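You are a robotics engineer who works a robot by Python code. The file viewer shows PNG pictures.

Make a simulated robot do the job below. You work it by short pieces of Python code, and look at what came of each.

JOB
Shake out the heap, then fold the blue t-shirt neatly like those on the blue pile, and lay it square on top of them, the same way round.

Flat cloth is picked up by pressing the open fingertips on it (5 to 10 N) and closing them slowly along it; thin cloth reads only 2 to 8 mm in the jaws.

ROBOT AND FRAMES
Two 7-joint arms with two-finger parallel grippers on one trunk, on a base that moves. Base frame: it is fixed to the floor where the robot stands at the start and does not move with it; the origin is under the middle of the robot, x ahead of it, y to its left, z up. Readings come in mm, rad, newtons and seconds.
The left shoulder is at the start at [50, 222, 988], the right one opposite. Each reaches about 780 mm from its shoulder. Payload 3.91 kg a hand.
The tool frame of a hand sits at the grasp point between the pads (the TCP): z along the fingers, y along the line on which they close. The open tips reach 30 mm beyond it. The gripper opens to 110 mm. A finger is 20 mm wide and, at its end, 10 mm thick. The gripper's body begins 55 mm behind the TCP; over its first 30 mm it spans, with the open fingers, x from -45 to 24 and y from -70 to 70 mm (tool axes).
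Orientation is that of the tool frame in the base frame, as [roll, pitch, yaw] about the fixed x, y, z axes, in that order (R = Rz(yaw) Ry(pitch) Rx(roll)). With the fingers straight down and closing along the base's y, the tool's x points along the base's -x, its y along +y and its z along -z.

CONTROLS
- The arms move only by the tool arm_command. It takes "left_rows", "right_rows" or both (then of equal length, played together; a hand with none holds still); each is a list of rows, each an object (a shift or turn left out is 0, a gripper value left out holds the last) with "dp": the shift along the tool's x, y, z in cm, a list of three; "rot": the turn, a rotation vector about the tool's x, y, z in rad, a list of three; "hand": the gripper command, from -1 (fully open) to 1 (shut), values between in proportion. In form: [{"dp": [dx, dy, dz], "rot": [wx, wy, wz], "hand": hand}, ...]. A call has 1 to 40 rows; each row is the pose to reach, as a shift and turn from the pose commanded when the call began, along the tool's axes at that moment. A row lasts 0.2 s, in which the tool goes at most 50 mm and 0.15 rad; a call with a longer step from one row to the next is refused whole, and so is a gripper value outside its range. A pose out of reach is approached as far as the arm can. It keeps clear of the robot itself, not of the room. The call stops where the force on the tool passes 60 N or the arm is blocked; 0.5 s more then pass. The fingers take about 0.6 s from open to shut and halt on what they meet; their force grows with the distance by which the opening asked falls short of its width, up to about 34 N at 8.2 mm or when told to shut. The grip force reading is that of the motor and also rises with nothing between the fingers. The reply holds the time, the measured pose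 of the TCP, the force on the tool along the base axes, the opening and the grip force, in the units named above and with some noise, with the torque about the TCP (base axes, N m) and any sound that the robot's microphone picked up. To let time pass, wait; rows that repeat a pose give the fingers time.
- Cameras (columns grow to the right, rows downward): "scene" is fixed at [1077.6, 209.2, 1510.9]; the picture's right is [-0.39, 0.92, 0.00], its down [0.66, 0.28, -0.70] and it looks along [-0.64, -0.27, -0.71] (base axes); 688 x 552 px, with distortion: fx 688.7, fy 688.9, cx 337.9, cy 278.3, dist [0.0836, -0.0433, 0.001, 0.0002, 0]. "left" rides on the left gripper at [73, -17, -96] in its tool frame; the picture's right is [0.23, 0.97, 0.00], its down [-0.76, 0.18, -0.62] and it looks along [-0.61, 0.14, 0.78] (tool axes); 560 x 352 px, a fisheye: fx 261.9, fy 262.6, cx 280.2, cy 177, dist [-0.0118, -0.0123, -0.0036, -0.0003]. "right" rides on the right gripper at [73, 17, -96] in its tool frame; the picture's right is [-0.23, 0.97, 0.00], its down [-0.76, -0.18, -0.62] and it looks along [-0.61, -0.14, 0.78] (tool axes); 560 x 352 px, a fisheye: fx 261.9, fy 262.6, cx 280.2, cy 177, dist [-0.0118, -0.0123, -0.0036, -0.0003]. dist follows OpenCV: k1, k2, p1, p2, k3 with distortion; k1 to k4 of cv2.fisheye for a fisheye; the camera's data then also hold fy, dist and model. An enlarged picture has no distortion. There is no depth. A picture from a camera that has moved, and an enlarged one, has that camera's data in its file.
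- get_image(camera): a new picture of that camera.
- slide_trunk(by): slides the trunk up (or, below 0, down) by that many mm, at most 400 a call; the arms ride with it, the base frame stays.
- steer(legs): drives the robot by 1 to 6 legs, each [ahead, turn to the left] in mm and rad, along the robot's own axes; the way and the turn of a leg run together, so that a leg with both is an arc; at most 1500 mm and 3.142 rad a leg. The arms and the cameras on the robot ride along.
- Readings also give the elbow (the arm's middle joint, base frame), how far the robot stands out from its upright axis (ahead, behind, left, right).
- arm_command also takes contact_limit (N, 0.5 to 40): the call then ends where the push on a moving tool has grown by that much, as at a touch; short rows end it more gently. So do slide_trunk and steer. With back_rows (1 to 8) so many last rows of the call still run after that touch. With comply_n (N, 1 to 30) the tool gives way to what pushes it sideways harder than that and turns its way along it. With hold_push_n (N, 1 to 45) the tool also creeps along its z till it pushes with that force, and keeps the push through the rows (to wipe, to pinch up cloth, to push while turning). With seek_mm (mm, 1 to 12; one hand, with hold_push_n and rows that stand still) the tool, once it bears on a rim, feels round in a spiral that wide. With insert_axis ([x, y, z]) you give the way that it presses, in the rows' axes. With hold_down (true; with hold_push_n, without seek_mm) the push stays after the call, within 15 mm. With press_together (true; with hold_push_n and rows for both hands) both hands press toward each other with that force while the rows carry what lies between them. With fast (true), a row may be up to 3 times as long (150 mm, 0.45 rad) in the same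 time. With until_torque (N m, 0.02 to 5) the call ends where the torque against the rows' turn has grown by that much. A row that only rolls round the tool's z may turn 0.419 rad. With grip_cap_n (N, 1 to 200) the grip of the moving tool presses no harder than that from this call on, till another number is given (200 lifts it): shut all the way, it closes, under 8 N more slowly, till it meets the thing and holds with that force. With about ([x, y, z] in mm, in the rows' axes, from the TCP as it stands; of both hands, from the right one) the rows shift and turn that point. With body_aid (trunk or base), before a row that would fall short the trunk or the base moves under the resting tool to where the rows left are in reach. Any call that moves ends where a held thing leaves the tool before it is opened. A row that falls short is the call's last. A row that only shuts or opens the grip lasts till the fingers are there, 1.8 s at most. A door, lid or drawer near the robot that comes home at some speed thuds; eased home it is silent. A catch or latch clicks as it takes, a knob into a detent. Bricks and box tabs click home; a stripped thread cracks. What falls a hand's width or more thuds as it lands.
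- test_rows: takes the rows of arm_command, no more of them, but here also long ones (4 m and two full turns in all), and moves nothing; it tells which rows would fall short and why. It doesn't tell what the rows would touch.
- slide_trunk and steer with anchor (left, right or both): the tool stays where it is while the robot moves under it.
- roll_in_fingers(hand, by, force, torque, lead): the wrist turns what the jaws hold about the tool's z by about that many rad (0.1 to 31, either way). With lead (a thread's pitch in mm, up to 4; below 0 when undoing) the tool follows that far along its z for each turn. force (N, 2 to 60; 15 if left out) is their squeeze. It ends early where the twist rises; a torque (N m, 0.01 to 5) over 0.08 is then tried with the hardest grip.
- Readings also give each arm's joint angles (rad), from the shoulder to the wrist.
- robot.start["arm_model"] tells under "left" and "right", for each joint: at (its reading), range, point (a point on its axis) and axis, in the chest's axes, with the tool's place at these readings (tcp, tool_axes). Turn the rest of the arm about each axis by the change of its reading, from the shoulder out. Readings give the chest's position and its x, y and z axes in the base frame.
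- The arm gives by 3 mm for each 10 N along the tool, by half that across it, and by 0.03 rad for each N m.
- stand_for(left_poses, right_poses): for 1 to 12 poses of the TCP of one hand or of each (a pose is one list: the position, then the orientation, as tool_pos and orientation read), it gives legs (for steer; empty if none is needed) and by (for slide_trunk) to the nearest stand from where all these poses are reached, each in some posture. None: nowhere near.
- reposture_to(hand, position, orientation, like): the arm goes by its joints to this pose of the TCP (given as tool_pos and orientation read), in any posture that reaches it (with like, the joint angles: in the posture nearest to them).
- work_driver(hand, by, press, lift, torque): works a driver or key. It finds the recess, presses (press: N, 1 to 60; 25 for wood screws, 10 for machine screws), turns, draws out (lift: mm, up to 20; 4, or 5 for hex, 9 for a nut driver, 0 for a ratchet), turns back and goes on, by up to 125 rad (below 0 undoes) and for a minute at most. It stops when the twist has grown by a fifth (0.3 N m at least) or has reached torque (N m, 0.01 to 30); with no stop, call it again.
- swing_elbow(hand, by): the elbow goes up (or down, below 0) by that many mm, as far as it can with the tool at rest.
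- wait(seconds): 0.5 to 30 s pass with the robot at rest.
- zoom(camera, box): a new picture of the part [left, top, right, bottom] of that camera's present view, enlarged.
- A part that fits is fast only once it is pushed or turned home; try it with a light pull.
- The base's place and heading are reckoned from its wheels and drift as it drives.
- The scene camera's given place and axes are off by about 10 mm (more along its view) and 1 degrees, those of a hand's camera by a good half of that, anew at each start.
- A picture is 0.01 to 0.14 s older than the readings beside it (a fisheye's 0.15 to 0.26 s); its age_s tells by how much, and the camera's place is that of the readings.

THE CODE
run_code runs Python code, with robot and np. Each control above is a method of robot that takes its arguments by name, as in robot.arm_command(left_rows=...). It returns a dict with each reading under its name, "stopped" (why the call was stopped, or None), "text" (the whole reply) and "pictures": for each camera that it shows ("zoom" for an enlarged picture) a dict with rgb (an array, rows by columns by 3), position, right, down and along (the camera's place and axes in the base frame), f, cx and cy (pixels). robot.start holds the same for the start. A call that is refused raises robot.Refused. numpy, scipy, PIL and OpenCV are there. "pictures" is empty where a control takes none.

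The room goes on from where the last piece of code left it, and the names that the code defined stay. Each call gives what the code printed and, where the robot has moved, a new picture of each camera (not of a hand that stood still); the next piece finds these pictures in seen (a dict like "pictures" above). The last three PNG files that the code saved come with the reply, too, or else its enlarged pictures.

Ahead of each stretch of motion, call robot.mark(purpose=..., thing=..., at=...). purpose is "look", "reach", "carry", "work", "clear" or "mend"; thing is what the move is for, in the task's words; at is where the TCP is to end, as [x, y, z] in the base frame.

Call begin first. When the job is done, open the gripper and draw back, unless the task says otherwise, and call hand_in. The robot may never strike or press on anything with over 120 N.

Request:
begin()

```text
The code runs in /workdir/runs/start0.
clock: 0.0
left_tool_pos: [373.4, 153.2, 1140.1]
left_orientation: [3.142, 0.002, -3.14]
left_wrist_force: [0.0, 0.0, 0.0]
left_moment: [0.0, 0.0, 0.0]
left_opening: 109.9
left_grasp_force: 0.1
left_joint angles: [2.772, 0.422, -2.204, 1.389, -0.564, 1.819, -2.407]
left_elbow: [162.0, 330.0, 1243.0]
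right_tool_pos: [313.1, -136.3, 1062.1]
right_orientation: [-3.142, 0.0, 3.14]
right_wrist_force: [0.0, 0.0, 0.0]
right_moment: [0.0, 0.0, 0.0]
right_opening: 109.9
right_grasp_force: 0.1
right_joint angles: [2.585, 0.658, -1.854, 1.859, -0.719, 1.717, -1.991]
right_elbow: [185.0, -389.0, 1195.0]
trunk travel left (down, up): [-230.0, 252.0]
robot x, y, heading: [2.1, 3.9, 0.001]
stands out: [420.0, 290.0, 400.0, 450.0]
chest position: [-0.0, -0.0, 988.0]
chest axes: [[1.0, 0.0, 0.0], [0.0, 1.0, 0.0], [0.0, 0.0, 1.0]]
at 0 s; pictures: scene, right, left
```

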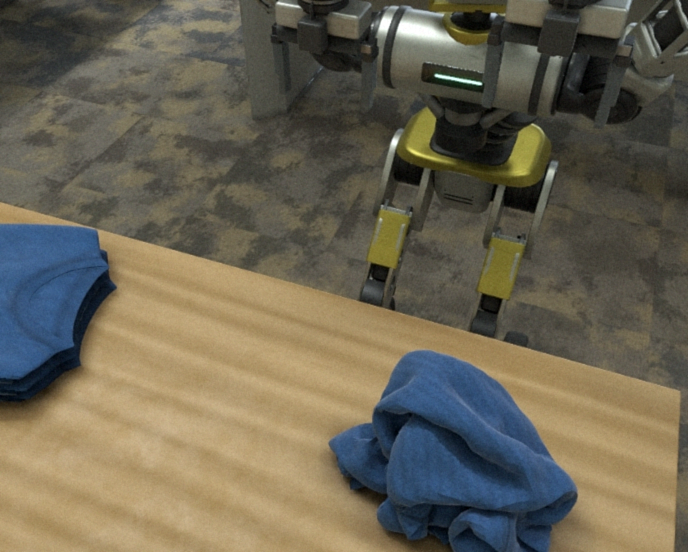

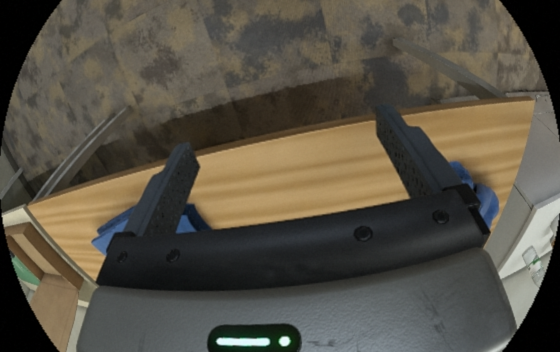

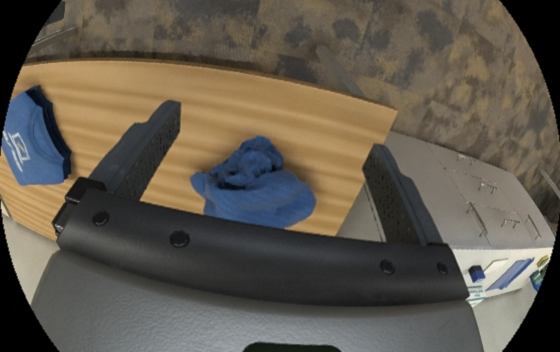

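```python
import json, pprint
s=robot.start
for k,v in s.items():
    if k not in('pictures','text'): print(k, v)
for k,p in s['pictures'].items():
    print(k,{a:(b if a!='rgb' else b.shape) for a,b in p.items()})
from PIL import Image
for k,p in s['pictures'].items():
    im=Image.fromarray(p['rgb']); im=im.resize((im.width*2,im.height*2),Image.LANCZOS); im.save(f'start_{k}.png')
```

```text
stopped None
clock 0.0
left_tool_pos [373.4, 153.2, 1140.1]
left_orientation [3.142, 0.002, -3.14]
left_wrist_force [0.0, 0.0, 0.0]
left_moment [0.0, 0.0, 0.0]
left_opening 109.9
left_grasp_force 0.1
left_joint angles [2.772, 0.422, -2.204, 1.389, -0.564, 1.819, -2.407]
left_elbow [162.0, 330.0, 1243.0]
right_tool_pos [313.1, -136.3, 1062.1]
right_orientation [-3.142, 0.0, 3.14]
right_wrist_force [0.0, 0.0, 0.0]
right_moment [0.0, 0.0, 0.0]
right_opening 109.9
right_grasp_force 0.1
right_joint angles [2.585, 0.658, -1.854, 1.859, -0.719, 1.717, -1.991]
right_elbow [185.0, -389.0, 1195.0]
trunk travel left (down, up) [-230.0, 252.0]
robot x, y, heading [2.1, 3.9, 0.001]
stands out [420.0, 290.0, 400.0, 450.0]
chest position [-0.0, -0.0, 988.0]
chest axes [[1.0, 0.0, 0.0], [0.0, 1.0, 0.0], [0.0, 0.0, 1.0]]
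arm_model {'left': {'at': [2.77106, 0.42237, -2.20383, 1.38893, -0.56444, 1.81828, -2.40681], 'range': [[-1.15192, 2.96706], [-0.40143, 2.56563], [-2.56563, 2.56563], [0.03491, 2.51327], [-2.86234, 2.86234], [-2.00713, 2.00713], [-3.00197, 3.00197]], 'point': [[50.0, 157.8, 0.0], [50.0, 222.2, 0.0], [79.5, 258.8, 75.9], [161.7, 329.5, 254.9], [232.1, 280.4, 294.0], [373.1, 153.3, 342.2], [373.2, 153.3, 287.2]], 'axis': [[0.0, -1.0, 0.0], [-0.9321, 0.0, 0.3622], [-0.3303, -0.4099, -0.8502], [0.6636, 0.5396, -0.518], [-0.7199, 0.649, -0.2461], [0.6695, 0.7428, 0.0005], [-0.0012, 0.0005, 1.0]], 'slides': [False, False, False, False, False, False, False], 'tcp': [373.3, 153.2, 152.2], 'tool_axes': [[-1.0, -0.0012, -0.0012], [-0.0012, 1.0, -0.0005], [0.0012, -0.0005, -1.0]]}, 'right': {'at': [2.58536, 0.65747, -1.85319, 1.85825, -0.71838, 1.71723, -1.99212], 'range': [[-1.15192, 2.96706], [-0.40143, 2.56563], [-2.56563, 2.56563], [0.03491, 2.51327], [-2.86234, 2.86234], [-2.00713, 2.00713], [-3.00197, 3.00197]], 'point': [[50.0, -157.8, 0.0], [50.0, -222.2, 0.0], [87.3, -276.8, 60.0], [185.3, -388.9, 207.1], [233.8, -313.1, 235.5], [313.2, -136.4, 264.1], [313.2, -136.4, 209.1]], 'axis': [[0.0, -1.0, 0.0], [0.8493, 0.0, -0.5279], [0.4179, -0.6111, 0.6723], [-0.7257, 0.2206, 0.6516], [0.4056, 0.9023, 0.1463], [-0.9121, 0.4099, 0.0007], [-0.0005, 0.0005, -1.0]], 'slides': [False, False, False, False, False, False, False], 'tcp': [313.1, -136.3, 74.1], 'tool_axes': [[-1.0, 0.0011, 0.0005], [0.0011, 1.0, 0.0005], [-0.0005, 0.0005, -1.0]]}}
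scene {'position': array([1077.6,  209.2, 1510.9]), 'right': array([-0.389 ,  0.9212,  0.    ]), 'down': array([ 0.6582,  0.2779, -0.6997]), 'along': array([-0.6446, -0.2722, -0.7145]), 'f': 688.7, 'cx': 337.9, 'cy': 278.3, 'fy': 688.9, 'dist': array([ 0.0836, -0.0433,  0.001 ,  0.0002,  0.    ]), 'model': 'radial', 'age_s': 0.033, 'rgb': (552, 688, 3)}
right {'position': array([ 241.5, -119.6, 1158.2]), 'right': array([2.288e-01, 9.735e-01, 9.000e-04]), 'down': array([ 0.7607, -0.1793,  0.6238]), 'along': array([ 0.6074, -0.1419, -0.7816]), 'f': 261.9, 'cx': 280.2, 'cy': 177.0, 'fy': 262.6, 'dist': array([-0.0118, -0.0123, -0.0036, -0.0003]), 'model': 'fisheye', 'age_s': 0.194, 'rgb': (352, 560, 3)}
left {'position': array([ 300.5,  137.5, 1236.4]), 'right': array([-2.280e-01,  9.737e-01, -8.000e-04]), 'down': array([0.7598, 0.1784, 0.6251]), 'along': array([ 0.6088,  0.1419, -0.7806]), 'f': 261.9, 'cx': 280.2, 'cy': 177.0, 'fy': 262.6, 'dist': array([-0.0118, -0.0123, -0.0036, -0.0003]), 'model': 'fisheye', 'age_s': 0.242, 'rgb': (352, 560, 3)}
at 0 s; pictures: start_scene.png, start_right.png, start_left.png
```

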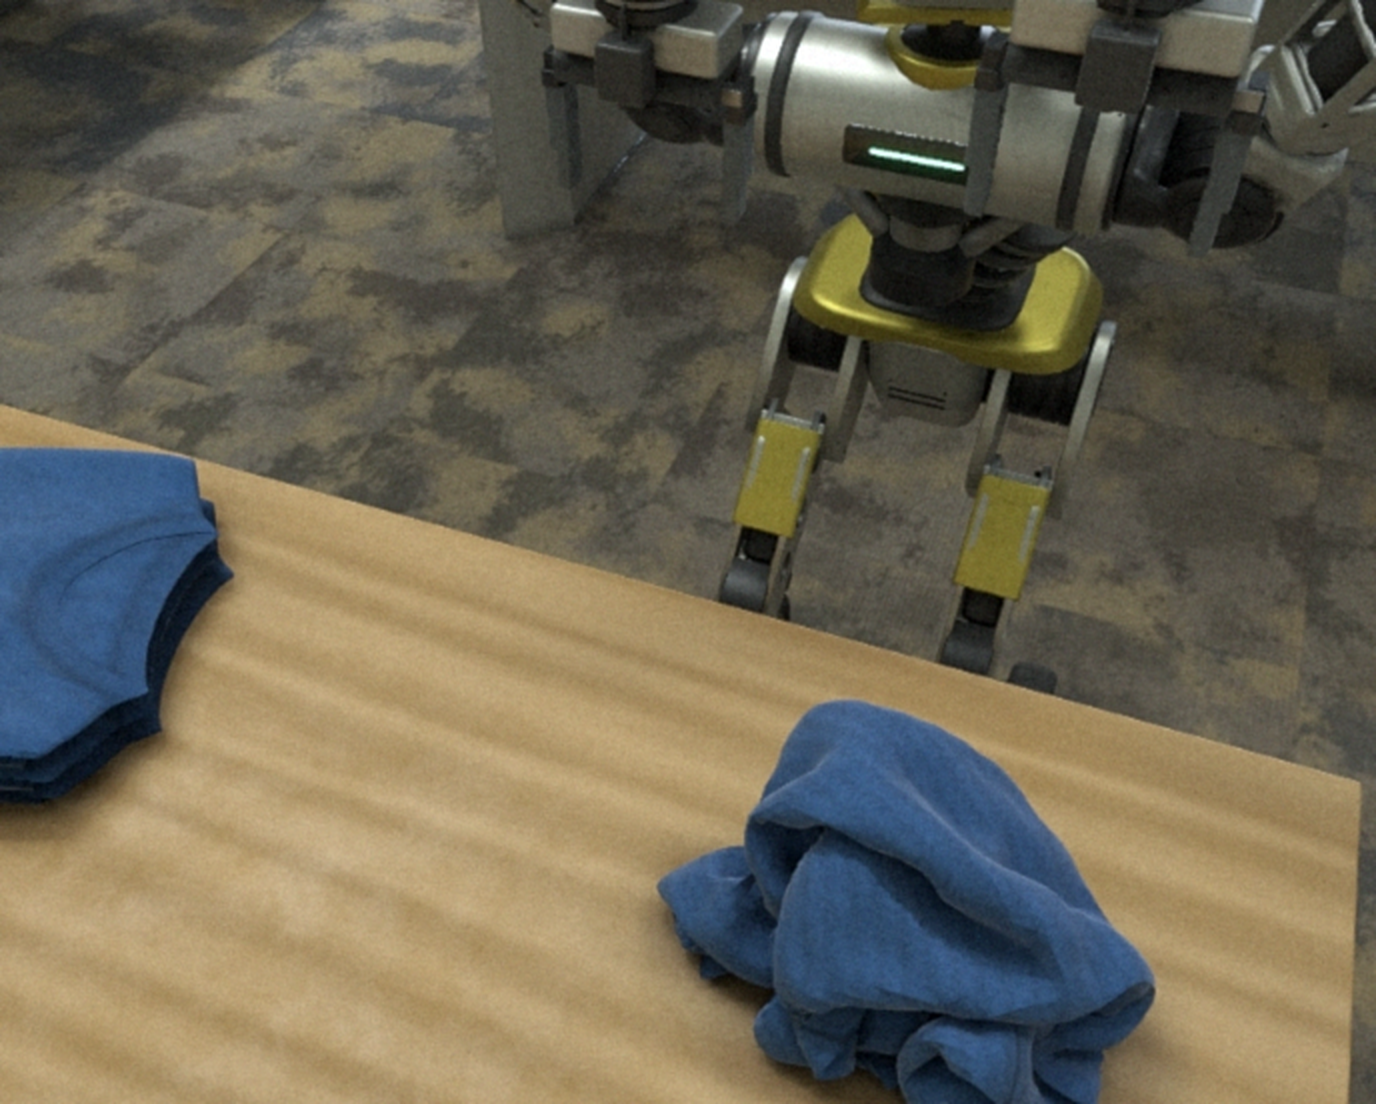

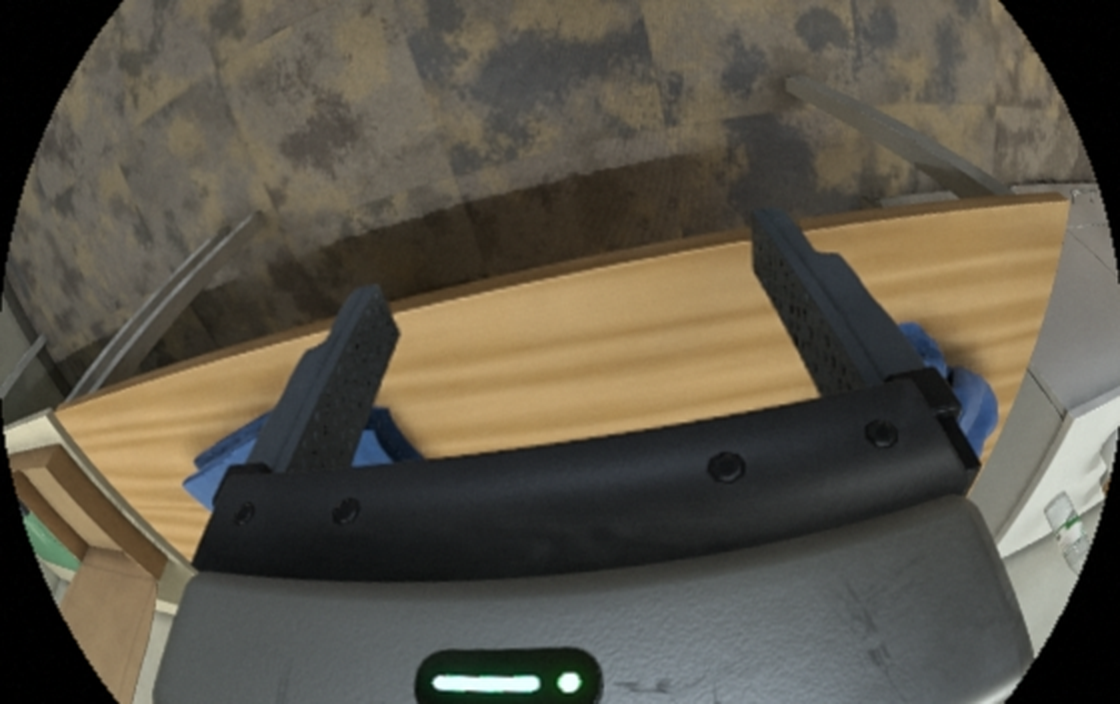

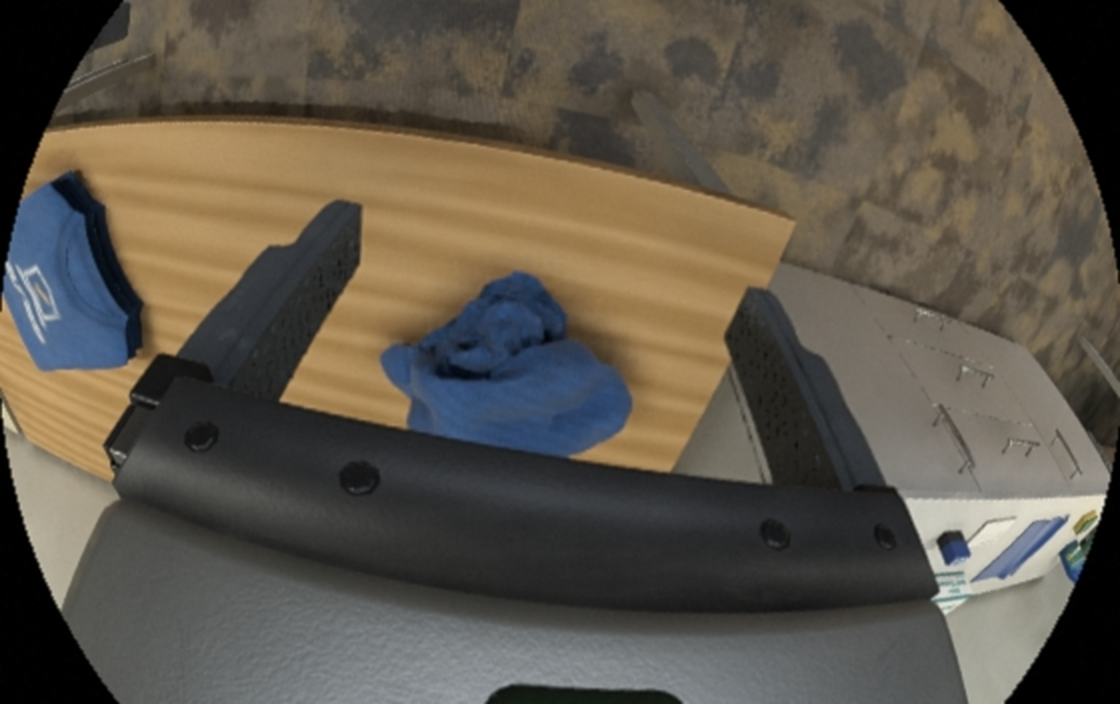

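```python
import cv2
from scipy.spatial.transform import Rotation as Rot
from scipy.optimize import least_squares
def K(p): return np.array([[p['f'],0,p['cx']],[0,p.get('fy',p['f']),p['cy']],[0,0,1.]])
def camR(p): return np.array([p['right'],p['down'],p['along']]).T
def rays(p,uv):
    uv=np.array(uv,float).reshape(-1,1,2)
    m=p.get('model',None)
    if m=='fisheye':
        x=(uv[:,0,0]-p['cx'])/p['f']; y=(uv[:,0,1]-p['cy'])/p['fy']
        td=np.hypot(x,y); t=td.copy(); k=p['dist']
        for i in range(20):
            t=td/(1+k[0]*t**2+k[1]*t**4+k[2]*t**6+k[3]*t**8)
        sc=np.sin(t)/np.maximum(td,1e-9)
        d=np.stack([x*sc,y*sc,np.cos(t)],1)
    else:
        dist=p.get('dist',None)
        n=cv2.undistortPoints(uv,K(p),None if dist is None else np.array(dist,float))[:,0]
        d=np.c_[n,np.ones(len(n))]; d/=np.linalg.norm(d,axis=1)[:,None]
    return d@camR(p).T
def proj(p,P):
    P=np.array(P,float).reshape(-1,3); c=(P-p['position'])@camR(p)
    if p.get('model')=='fisheye':
        r=np.hypot(c[:,0],c[:,1]); t=np.arctan2(r,c[:,2]); k=p['dist']
        td=t*(1+k[0]*t**2+k[1]*t**4+k[2]*t**6+k[3]*t**8)
        u=np.stack([p['f']*td*c[:,0]/np.maximum(r,1e-9)+p['cx'],p['fy']*td*c[:,1]/np.maximum(r,1e-9)+p['cy']],1)
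        u[t>1.45]=-1000
        return u
    x=c[:,0]/c[:,2]; y=c[:,1]/c[:,2]
    d=p.get('dist',None)
    if d is not None:
        k1,k2,p1,p2,k3=d; r2=x*x+y*y; bad=r2>1.0
        g=1+k1*r2+k2*r2**2+k3*r2**3
        x,y=x*g+2*p1*x*y+p2*(r2+2*x*x), y*g+p1*(r2+2*y*y)+2*p2*x*y
        x[bad]=-10
    return np.stack([p['f']*x+p['cx'],p.get('fy',p['f'])*y+p['cy']],1)
def onz(p,uv,z):
    d=rays(p,uv); t=(z-p['position'][2])/d[:,2]; return p['position']+d*t[:,None]
def tri(*obs):
    A=np.zeros((3,3)); b=np.zeros(3); L=[]
    for p,uv in obs:
        d=rays(p,uv)[0]; M=np.eye(3)-np.outer(d,d); A+=M; b+=M@p['position']; L.append((M,p['position']))
    X=np.linalg.solve(A,b); return X.round(1),[round(float(np.linalg.norm(M@(X-o))),1) for M,o in L]
S0=s['pictures']
print('corner',tri((S0['scene'],(680,391)),(S0['left'],(397.5,110))),tri((S0['scene'],(680,391)),(S0['right'],(534,100))),tri((S0['left'],(397.5,110)),(S0['right'],(534,100))))
print('pile neck',tri((S0['scene'],(108,267)),(S0['left'],(43,106))))
print('pile sh',tri((S0['scene'],(97,230)),(S0['left'],(26,92))))
print('pile sh2',tri((S0['scene'],(22,378)),(S0['left'],(63,183))))
print('heap tip',tri((S0['scene'],(329,443)),(S0['left'],(191,178))))
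for c,b in (('left',[0,60,130,210]),('left',[170,115,340,240]),('scene',[300,330,600,552])):
    z=robot.zoom(camera=c,box=b)
print(z.keys(), {a:(b if a!='rgb' else b.shape) for a,b in z['pictures']['zoom'].items()})
```

```text
corner (array([434.3, 406.4, 782.7]), [2.5, 2.5]) (array([443.9, 401.8, 792.5]), [0.5, 0.5]) (array([437.2, 401.8, 793.3]), [6.2, 6.2])
pile neck (array([ 548.2, -379.1,  811.3]), [7.5, 7.5])
pile sh (array([ 502.5, -426. ,  829.6]), [7.9, 7.9])
pile sh2 (array([ 760.9, -342.2,  836.5]), [11.3, 11.3])
heap tip (array([687.5,  28.6, 800.6]), [4.7, 4.7])
dict_keys(['stopped', 'text', '2.32 times; it has an f, cx and cy of its own', 'pictures']) {'position': array([1077.6,  209.2, 1510.9]), 'right': array([-0.389 ,  0.9212,  0.    ]), 'down': array([ 0.6582,  0.2779, -0.6997]), 'along': array([-0.6446, -0.2722, -0.7145]), 'f': 1595.9, 'cx': 87.7, 'cy': -94.3, 'age_s': 0.033, 'rgb': (548, 688, 3)}
at 0 s; pictures: 002_zoom.png, 003_zoom.png, 004_zoom.png
```

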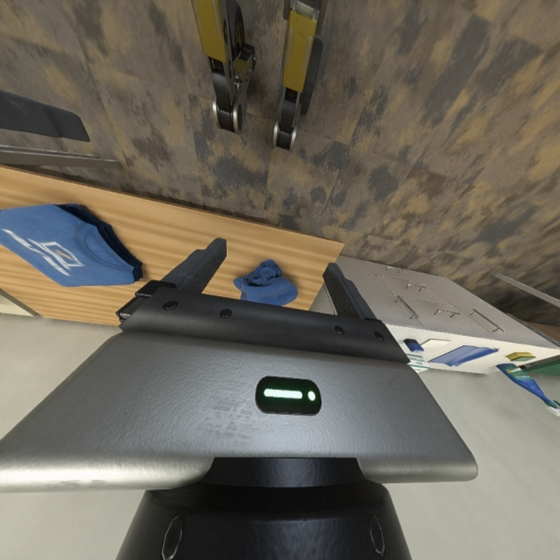

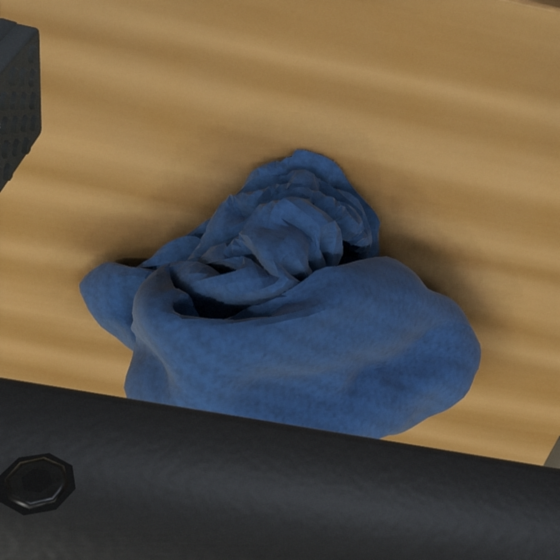

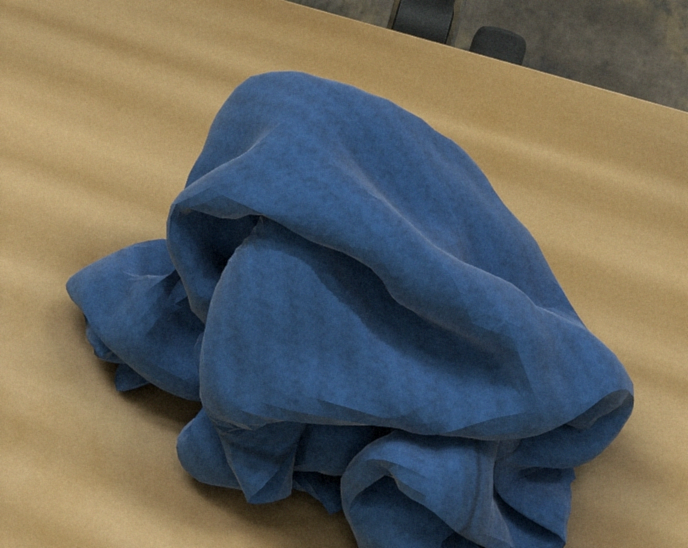

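```python
from PIL import ImageDraw
def topview(p,z,xr=(350,1300),yr=(-1150,550),res=1.5,grid=100):
    # picture: up = +x, left = +y
    xs=np.arange(xr[1],xr[0],-res); ys=np.arange(yr[1],yr[0],-res)
    X,Y=np.meshgrid(xs,ys,indexing='ij')
    P=np.c_[X.ravel(),Y.ravel(),np.full(X.size,z)]
    u=proj(p,P).astype(np.float32)
    im=cv2.remap(p['rgb'],u[:,0].reshape(X.shape),u[:,1].reshape(X.shape),cv2.INTER_CUBIC)
    im=Image.fromarray(im); d=ImageDraw.Draw(im,'RGBA')
    if grid:
        for x in range(int(np.ceil(xr[0]/grid)*grid),int(xr[1]),grid):
            r=(xr[1]-x)/res; d.line([(0,r),(im.width,r)],fill=(255,255,255,70)); d.text((2,r-11),str(x),fill=(255,255,0,255))
        for y in range(int(np.ceil(yr[0]/grid)*grid),int(yr[1]),grid):
            c=(yr[1]-y)/res; d.line([(c,0),(c,im.height)],fill=(255,255,255,70)); d.text((c+2,2),str(y),fill=(255,255,0,255))
    return im
for k in S0: topview(S0[k],790).save(f'top_{k}.png')
```

```text
at 0 s; pictures: top_scene.png, top_right.png, top_left.png
```

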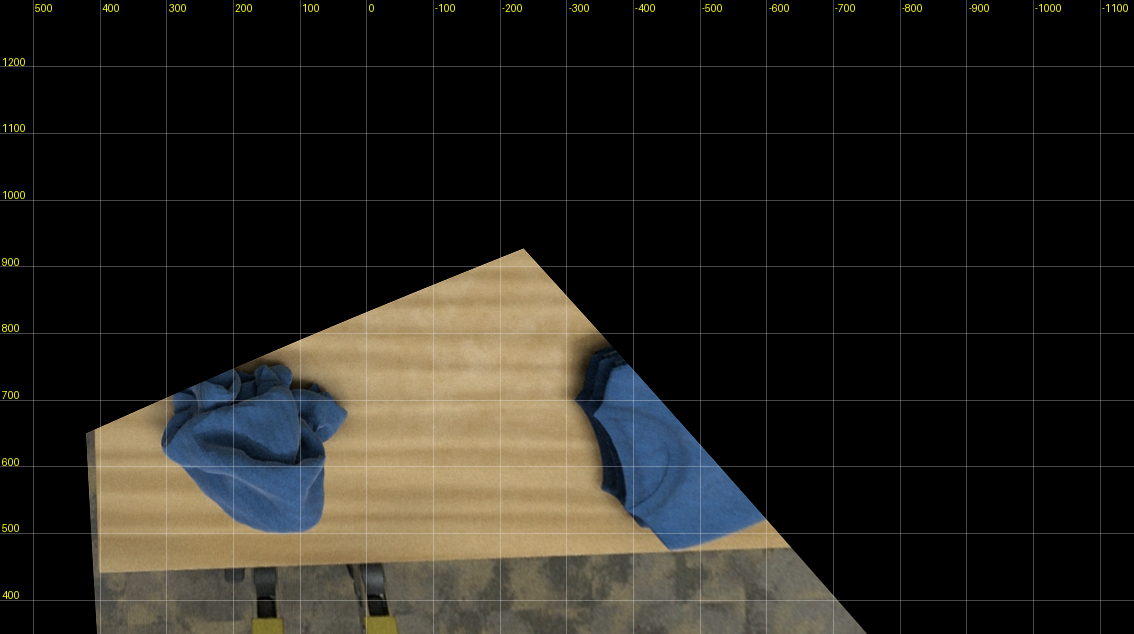

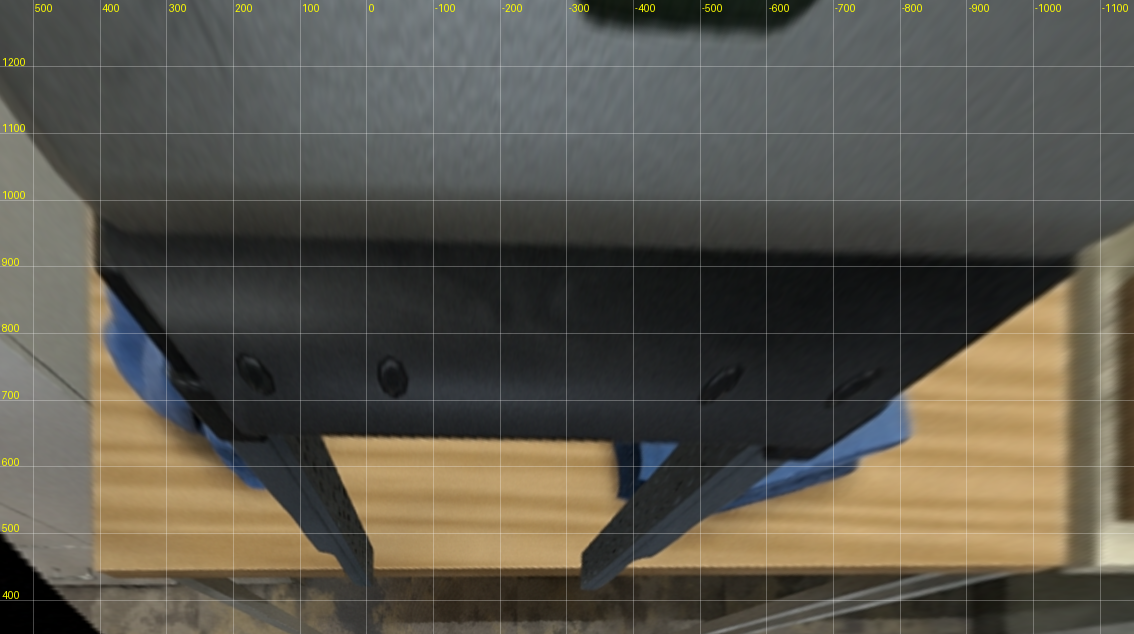

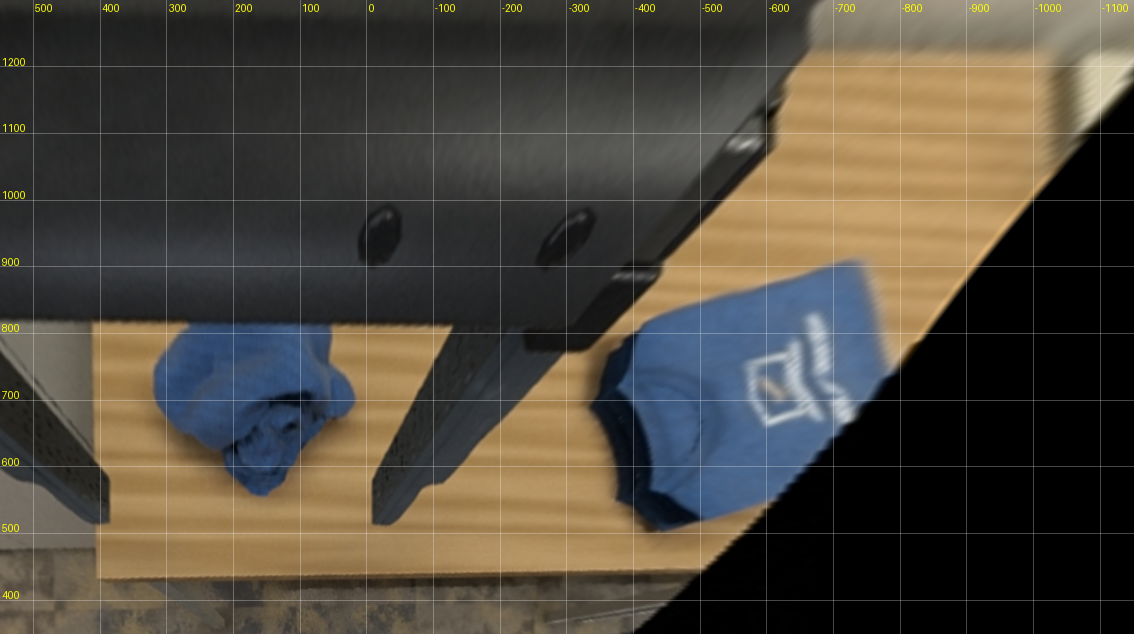

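```python
z1=robot.zoom(camera='scene',box=[0,210,200,410])
z2=robot.zoom(camera='scene',box=[420,440,560,552])
z3=robot.zoom(camera='scene',box=[320,410,460,550])
```

```text
at 0 s; pictures: 005_zoom.png, 006_zoom.png, 007_zoom.png
```

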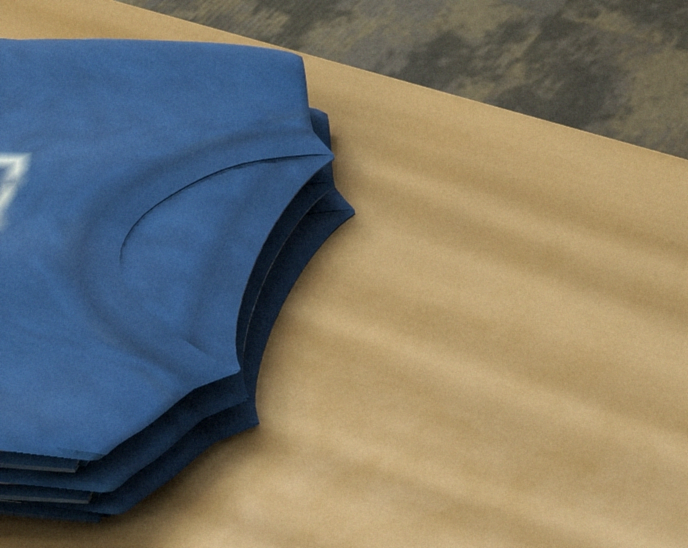

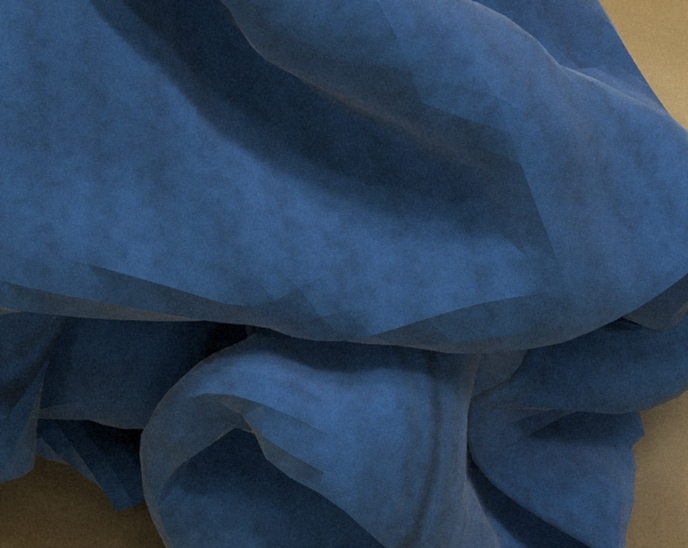

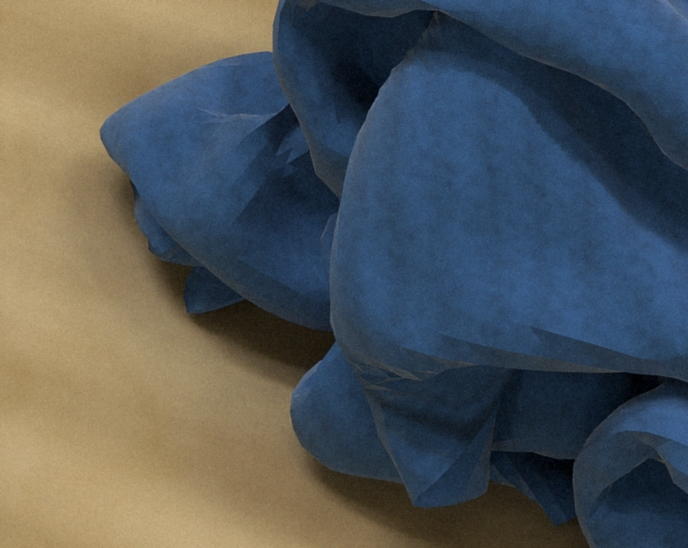

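```python
z4=robot.zoom(camera='left',box=[10,85,80,190])
z5=robot.zoom(camera='left',box=[205,130,290,200])
z6=robot.zoom(camera='right',box=[85,190,215,270])
for z in (z4,z5,z6): print({a:(b if a!='rgb' else b.shape) for a,b in z['pictures']['zoom'].items()})
```

```text
{'position': array([ 300.5,  137.5, 1236.4]), 'right': array([-2.280e-01,  9.737e-01, -8.000e-04]), 'down': array([0.7598, 0.1784, 0.6251]), 'along': array([ 0.6088,  0.1419, -0.7806]), 'f': 250.9, 'cx': 537.8, 'cy': 537.8, 'age_s': 0.242, 'rgb': (560, 560, 3)}
{'position': array([ 300.5,  137.5, 1236.4]), 'right': array([-2.280e-01,  9.737e-01, -8.000e-04]), 'down': array([0.7598, 0.1784, 0.6251]), 'along': array([ 0.6088,  0.1419, -0.7806]), 'f': 1663.6, 'cx': 497.2, 'cy': 360.0, 'age_s': 0.242, 'rgb': (560, 560, 3)}
{'position': array([ 241.5, -119.6, 1158.2]), 'right': array([2.288e-01, 9.735e-01, 9.000e-04]), 'down': array([ 0.7607, -0.1793,  0.6238]), 'along': array([ 0.6074, -0.1419, -0.7816]), 'f': 747.1, 'cx': 750.1, 'cy': 82.6, 'age_s': 0.194, 'rgb': (560, 560, 3)}
at 0 s; pictures: 008_zoom.png, 009_zoom.png, 010_zoom.png
```

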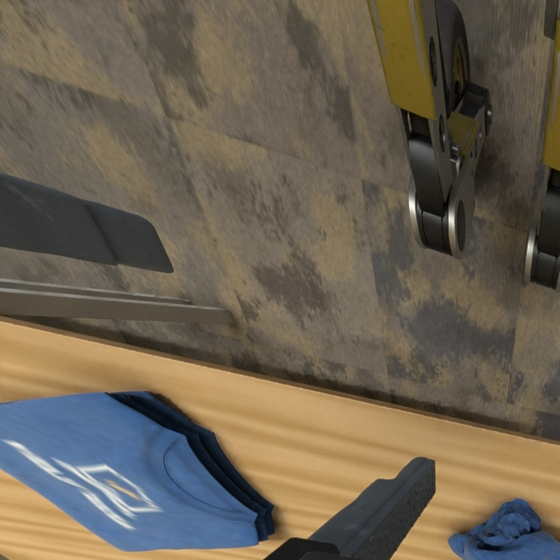

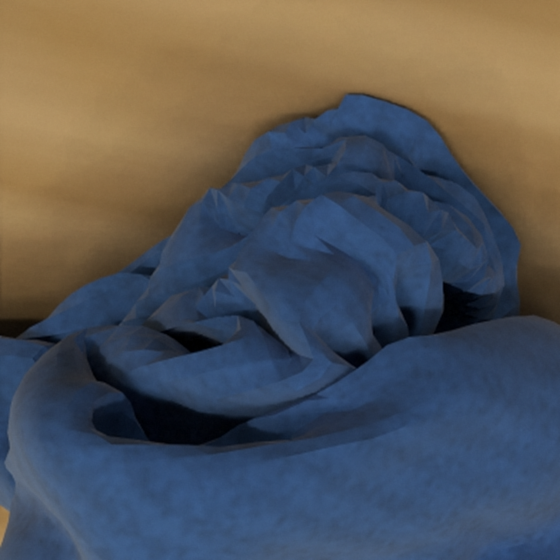

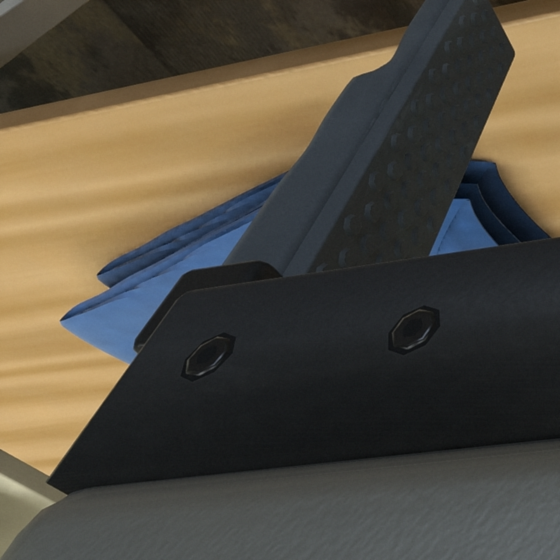

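```python
Z=lambda z:z['pictures']['zoom']
print('neck near',tri((Z(z1),(333,155)),(Z(z4),(182,434))),tri((Z(z1),(333,155)),(Z(z6),(468,200))),tri((Z(z4),(182,434)),(Z(z6),(468,200))))
print('neck far',tri((Z(z1),(238,371)),(Z(z4),(257,514))))
print('bottom neck near',tri((Z(z1),(354,212)),(Z(z4),(213,433))),tri((Z(z1),(354,212)),(Z(z6),(494,163))))
print('bottom neck far',tri((Z(z1),(258,427)),(Z(z4),(274,507))))
print('sh near',tri((Z(z1),(302,56)),(Z(z4),(105,394))))
print('sh far',tri((Z(z1),(100,459)),(Z(z4),(258,545))))
print('bot near',onz(Z(z6),(61,321),830), onz(Z(z6),(97,277),795))
print('knee',tri((S0['scene'],(372,292)),(Z(z4),(437,235))))
z7=robot.zoom(camera='left',box=[0,60,130,210])
a=topview(Z(z7),830,xr=(400,1000),yr=(-900,-250),res=0.8,grid=50); a.save('a.png')
a=topview(Z(z1),830,xr=(400,1000),yr=(-900,-250),res=0.8,grid=50); a.save('b.png')
a=topview(Z(z6),830,xr=(400,1000),yr=(-900,-250),res=0.8,grid=50); a.save('c.png')
```

```text
neck near (array([ 548.3, -377.9,  816.1]), [10.2, 10.2]) (array([ 553.7, -374.7,  818.8]), [9.2, 9.2]) (array([ 540.2, -370.5,  836.7]), [1.9, 1.9])
neck far (array([ 689.8, -328.2,  819.5]), [9.2, 9.2])
bottom neck near (array([ 554.9, -369.4,  781.6]), [9.7, 9.7]) (array([ 558. , -369. ,  781.7]), [9.3, 9.3])
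bottom neck far (array([ 694.8, -324.9,  784.8]), [9.9, 9.9])
sh near (array([ 500.8, -428.3,  830.8]), [11.1, 11.1])
sh far (array([ 761.7, -342.7,  834.1]), [10.0, 10.0])
bot near [[ 601.0514024  -736.78087998  830.        ]] [[ 596.06396669 -728.51750745  795.        ]]
knee (array([199.7, -83.6, 526.2]), [5.8, 5.8])
at 0 s; pictures: a.png, b.png, c.png
```

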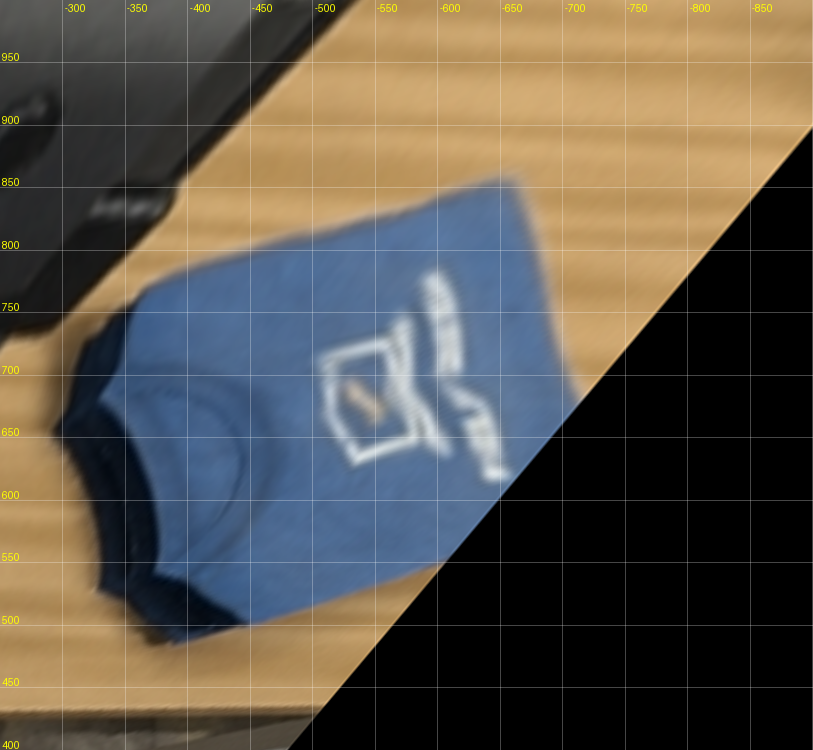

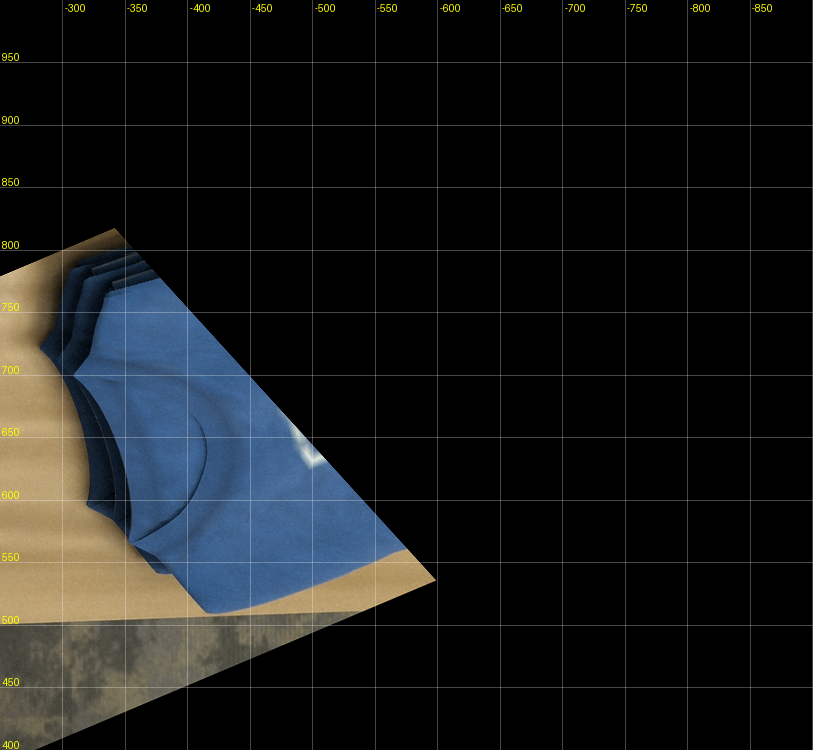

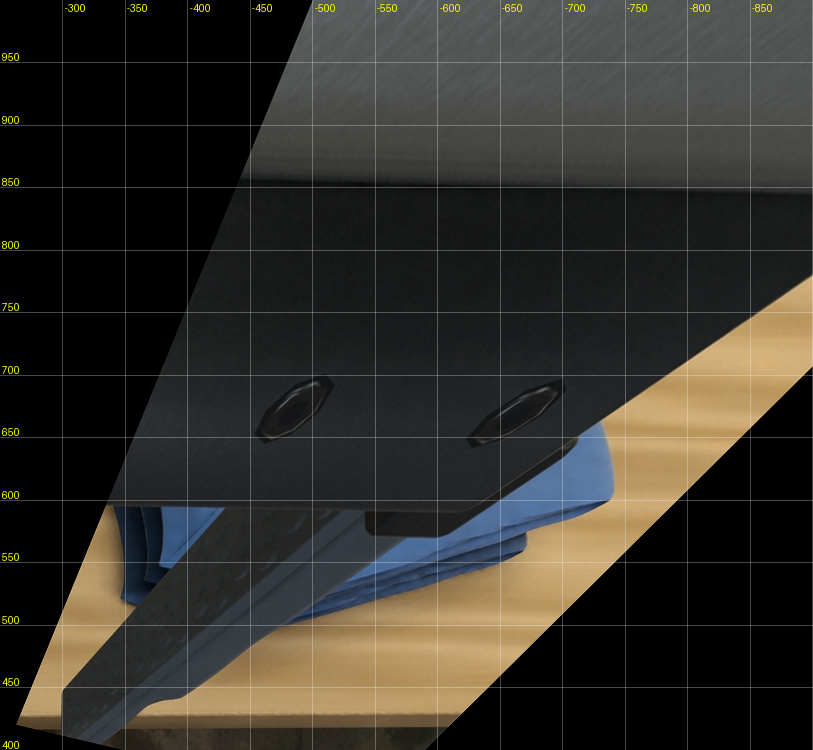

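```python
from scipy.interpolate import PchipInterpolator, CubicSpline
from scipy.spatial.transform import RotationSpline, Slerp
ST=dict(robot.start); LOG=[]
def upd(r,quiet=False):
    for k,v in r.items():
        if k not in('pictures','text'): ST[k]=v
    LOG.append(r)
    if not quiet: show(r)
    return r
def show(r=None):
    r=r or ST
    print('t',r.get('clock'),'stopped:',r.get('stopped'))
    for h in('left','right'):
        if h+'_tool_pos' in r:
            print(' ',h,r[h+'_tool_pos'],r[h+'_orientation'],'F',r[h+'_wrist_force'],'open',r[h+'_opening'],'g',r[h+'_grasp_force'],'q',r.get(h+'_joint angles'),'el',r.get(h+'_elbow'))
    print('  base',r.get('robot x, y, heading'),'chest',r.get('chest position'))
    known=set(robot.start.keys())
    for k in r:
        if k not in known and k not in('text','pictures'): print('  ',k,r[k])
def pose(h): return np.array(ST[h+'_tool_pos'],float),Rot.from_euler('xyz',ST[h+'_orientation'])
def ori(zdir,ydir):
    z=np.array(zdir,float); z/=np.linalg.norm(z); y=np.array(ydir,float); y-=z*(y@z); y/=np.linalg.norm(y)
    return Rot.from_matrix(np.array([np.cross(y,z),y,z]).T)
DOWN=ori([0,0,-1],[0,1,0])
def O(yaw=0,tilt=0,roll=0):
    # yaw: heading (deg); tilt: 0 = fingers down, 90 = level along the heading; roll about the fingers
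    return Rot.from_euler('z',yaw,degrees=True)*Rot.from_euler('y',-tilt,degrees=True)*DOWN*Rot.from_euler('z',roll,degrees=True)
def G(mm): return float(np.clip(1-2*mm/110,-1,1))
def mkrows(W,step=42,rstep=0.13,ease=True,start=None,nmin=2):
    # W: {hand:[(pos,Rot or None,opening mm or None),...]}, same count for both
    hs=list(W); n=len(W[hs[0]]); P={};Rr={};Gs={};p0={}
    for h in hs:
        p,R=(start or {}).get(h) or pose(h); p0[h]=(p,R)
        P[h]=[p];Rr[h]=[R];Gs[h]=[None]
        for w in W[h]:
            w=list(w)+[None]*(3-len(w))
            P[h].append(P[h][-1] if w[0] is None else np.array(w[0],float)); Rr[h].append(Rr[h][-1] if w[1] is None else w[1]); Gs[h].append(w[2])
    c=[max(max(np.linalg.norm(P[h][i+1]-P[h][i])/step,(Rr[h][i].inv()*Rr[h][i+1]).magnitude()/rstep,0.3) for h in hs) for i in range(n)]
    T=np.r_[0,np.cumsum(c)]
    fp={h:PchipInterpolator(T,np.array(P[h])) if n>1 else (lambda t,h=h:P[h][0]+np.outer(t/T[-1],P[h][1]-P[h][0])) for h in hs}
    fr={h:Slerp(T,Rot.concatenate(Rr[h])) for h in hs}
    tt=np.linspace(0,T[-1],600)
    cost=np.max([np.maximum(np.linalg.norm(np.diff(fp[h](tt),axis=0),axis=1)/step,(fr[h](tt[:-1]).inv()*fr[h](tt[1:])).magnitude()/rstep) for h in hs],axis=0)+1e-6
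    C=np.r_[0,np.cumsum(cost)]
    N=max(nmin,int(np.ceil(C[-1]+(1.0 if ease else 0))))
    w=np.ones(N)
    if ease and N>2: w[0]=0.55; w[-1]=0.45
    ts=np.clip(np.interp(np.cumsum(w)/w.sum()*C[-1],C,tt),0,T[-1])
    out={}
    for h in hs:
        p,R=p0[h]; rows=[]; pp=fp[h](ts); rr=fr[h](ts)
        g=[ST[h+'_opening']]; 
        for x in Gs[h][1:]: g.append(g[-1] if x is None else x)
        for i,t in enumerate(ts):
            row={'dp':(R.inv().apply(pp[i]-p)/10).round(4).tolist(),'rot':(R.inv()*rr[i]).as_rotvec().round(5).tolist()}
            k=min(n,int(np.searchsorted(T,t-1e-9)))
            if any(x is not None for x in Gs[h][1:k+1]):
                row['hand']=G(np.interp(t,T,g))
            rows.append(row)
        out[h+'_rows']=rows
    return out
def test(left=None,right=None,**k):
    W={h:w for h,w in(('left',left),('right',right)) if w}
    rows=mkrows(W,**k); n=len(list(rows.values())[0])
    if n>40: rows={a:[b[int(i)] for i in np.linspace(0,n-1,40).round()] for a,b in rows.items()}
    r=robot.test_rows(**rows); print(n,'rows:',r['text']); return r
def go(left=None,right=None,step=42,rstep=0.13,ease=True,start=None,quiet=False,**k):
    W={h:w for h,w in(('left',left),('right',right)) if w}
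    rows=mkrows(W,step,rstep,ease,start)
    return upd(robot.arm_command(**rows,**k),quiet)
def ony(p,uv,y):
    d=rays(p,uv); t=(y-p['position'][1])/d[:,1]; return p['position']+d*t[:,None]
print('pelvis front',ony(S0['scene'],[(466,170),(466,180),(455,205),(453,78)],0))
print('knee L',tri((S0['scene'],(485,322)),(Z(z7),(285,140))),'knee R',tri((S0['scene'],(372,292)),(Z(z7),(229,120))))
print('cave',tri((S0['scene'],(380,413)),(S0['left'],(222,186))))
r=test(left=[((620,150,950),O(0,20))])
print(robot.stand_for(left_poses=[[630,150,860,np.pi,0,np.pi]]))
```

```text
pelvis front [[-103.80917218    0.          638.96231149]
 [-123.75788606    0.          598.9317119 ]
 [ -44.02339876    0.          590.66748468]
 [ 135.82757038    0.          973.8462081 ]]
knee L (array([197. , 133.1, 536.2]), [0.7, 0.7]) knee R (array([191.7, -83.5, 516.6]), [8.7, 8.7])
cave (array([655.8,  91.5, 845.8]), [8.8, 8.8])
9 rows: every row is in reach
{'stopped': None, 'text': 'legs: [[150.0, 0.0]]\nby: 0.0', 'legs': [[150.0, 0.0]], 'by': 0.0, 'pictures': {}}
at 0 s; pictures: scene
```

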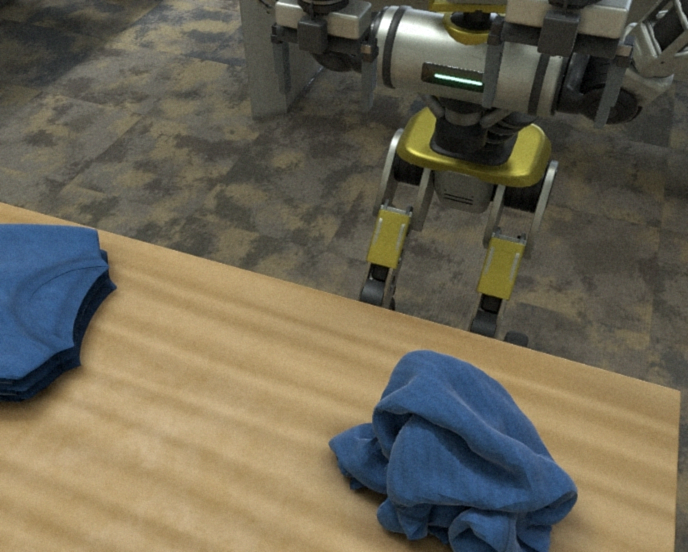

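```python
robot.mark(purpose='reach',thing='heap',at=[603,153,1140])
r=upd(robot.steer(legs=[[230,0]]))
```

```text
t 1.6 stopped: None
  left [606.7, 154.4, 1139.5] [-3.142, -0.002, -3.142] F [-0.3, -0.1, 0.5] open 109.9 g 0.1 q [2.77, 0.422, -2.204, 1.388, -0.564, 1.819, -2.407] el [394.0, 331.0, 1243.0]
  right [546.0, -135.2, 1061.6] [-3.142, -0.004, 3.14] F [1.7, -2.4, 1.6] open 109.9 g 0.0 q [2.585, 0.658, -1.854, 1.857, -0.717, 1.717, -1.993] el [417.0, -387.0, 1195.0]
  base [235.0, 0.1, -0.003] chest [232.7, 1.6, 988.0]
at 2 s; pictures: scene, right, left
```

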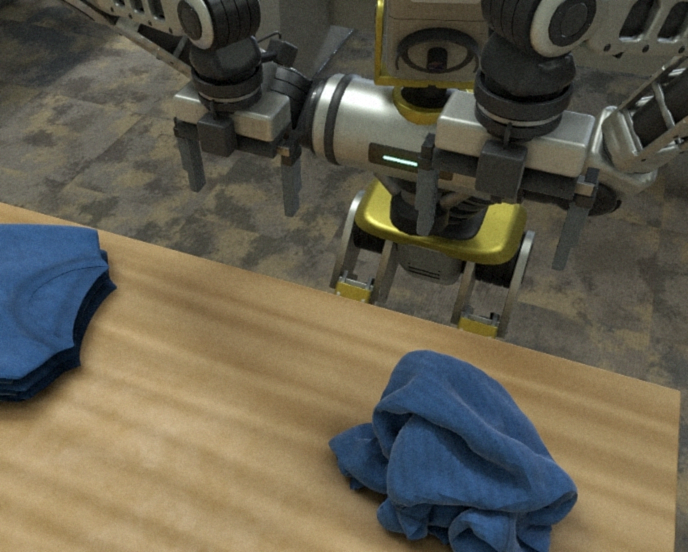

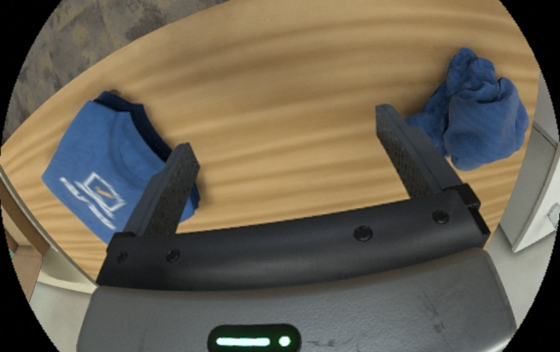

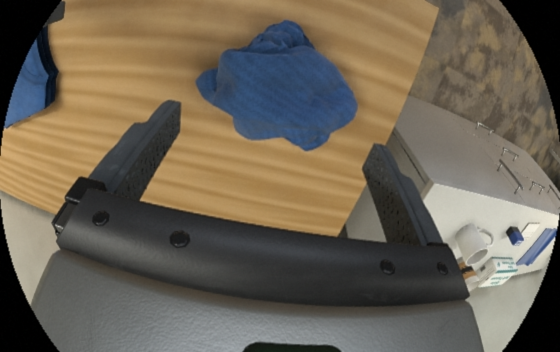

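```python
S1=dict(seen); ST1=dict(ST)
a1=robot.zoom(camera='left',box=[190,10,365,160])
a2=robot.zoom(camera='right',box=[400,40,535,175])
a3=robot.zoom(camera='scene',box=[170,130,600,290])
```

```text
at 2 s; pictures: 017_zoom.png, 018_zoom.png, 019_zoom.png
```

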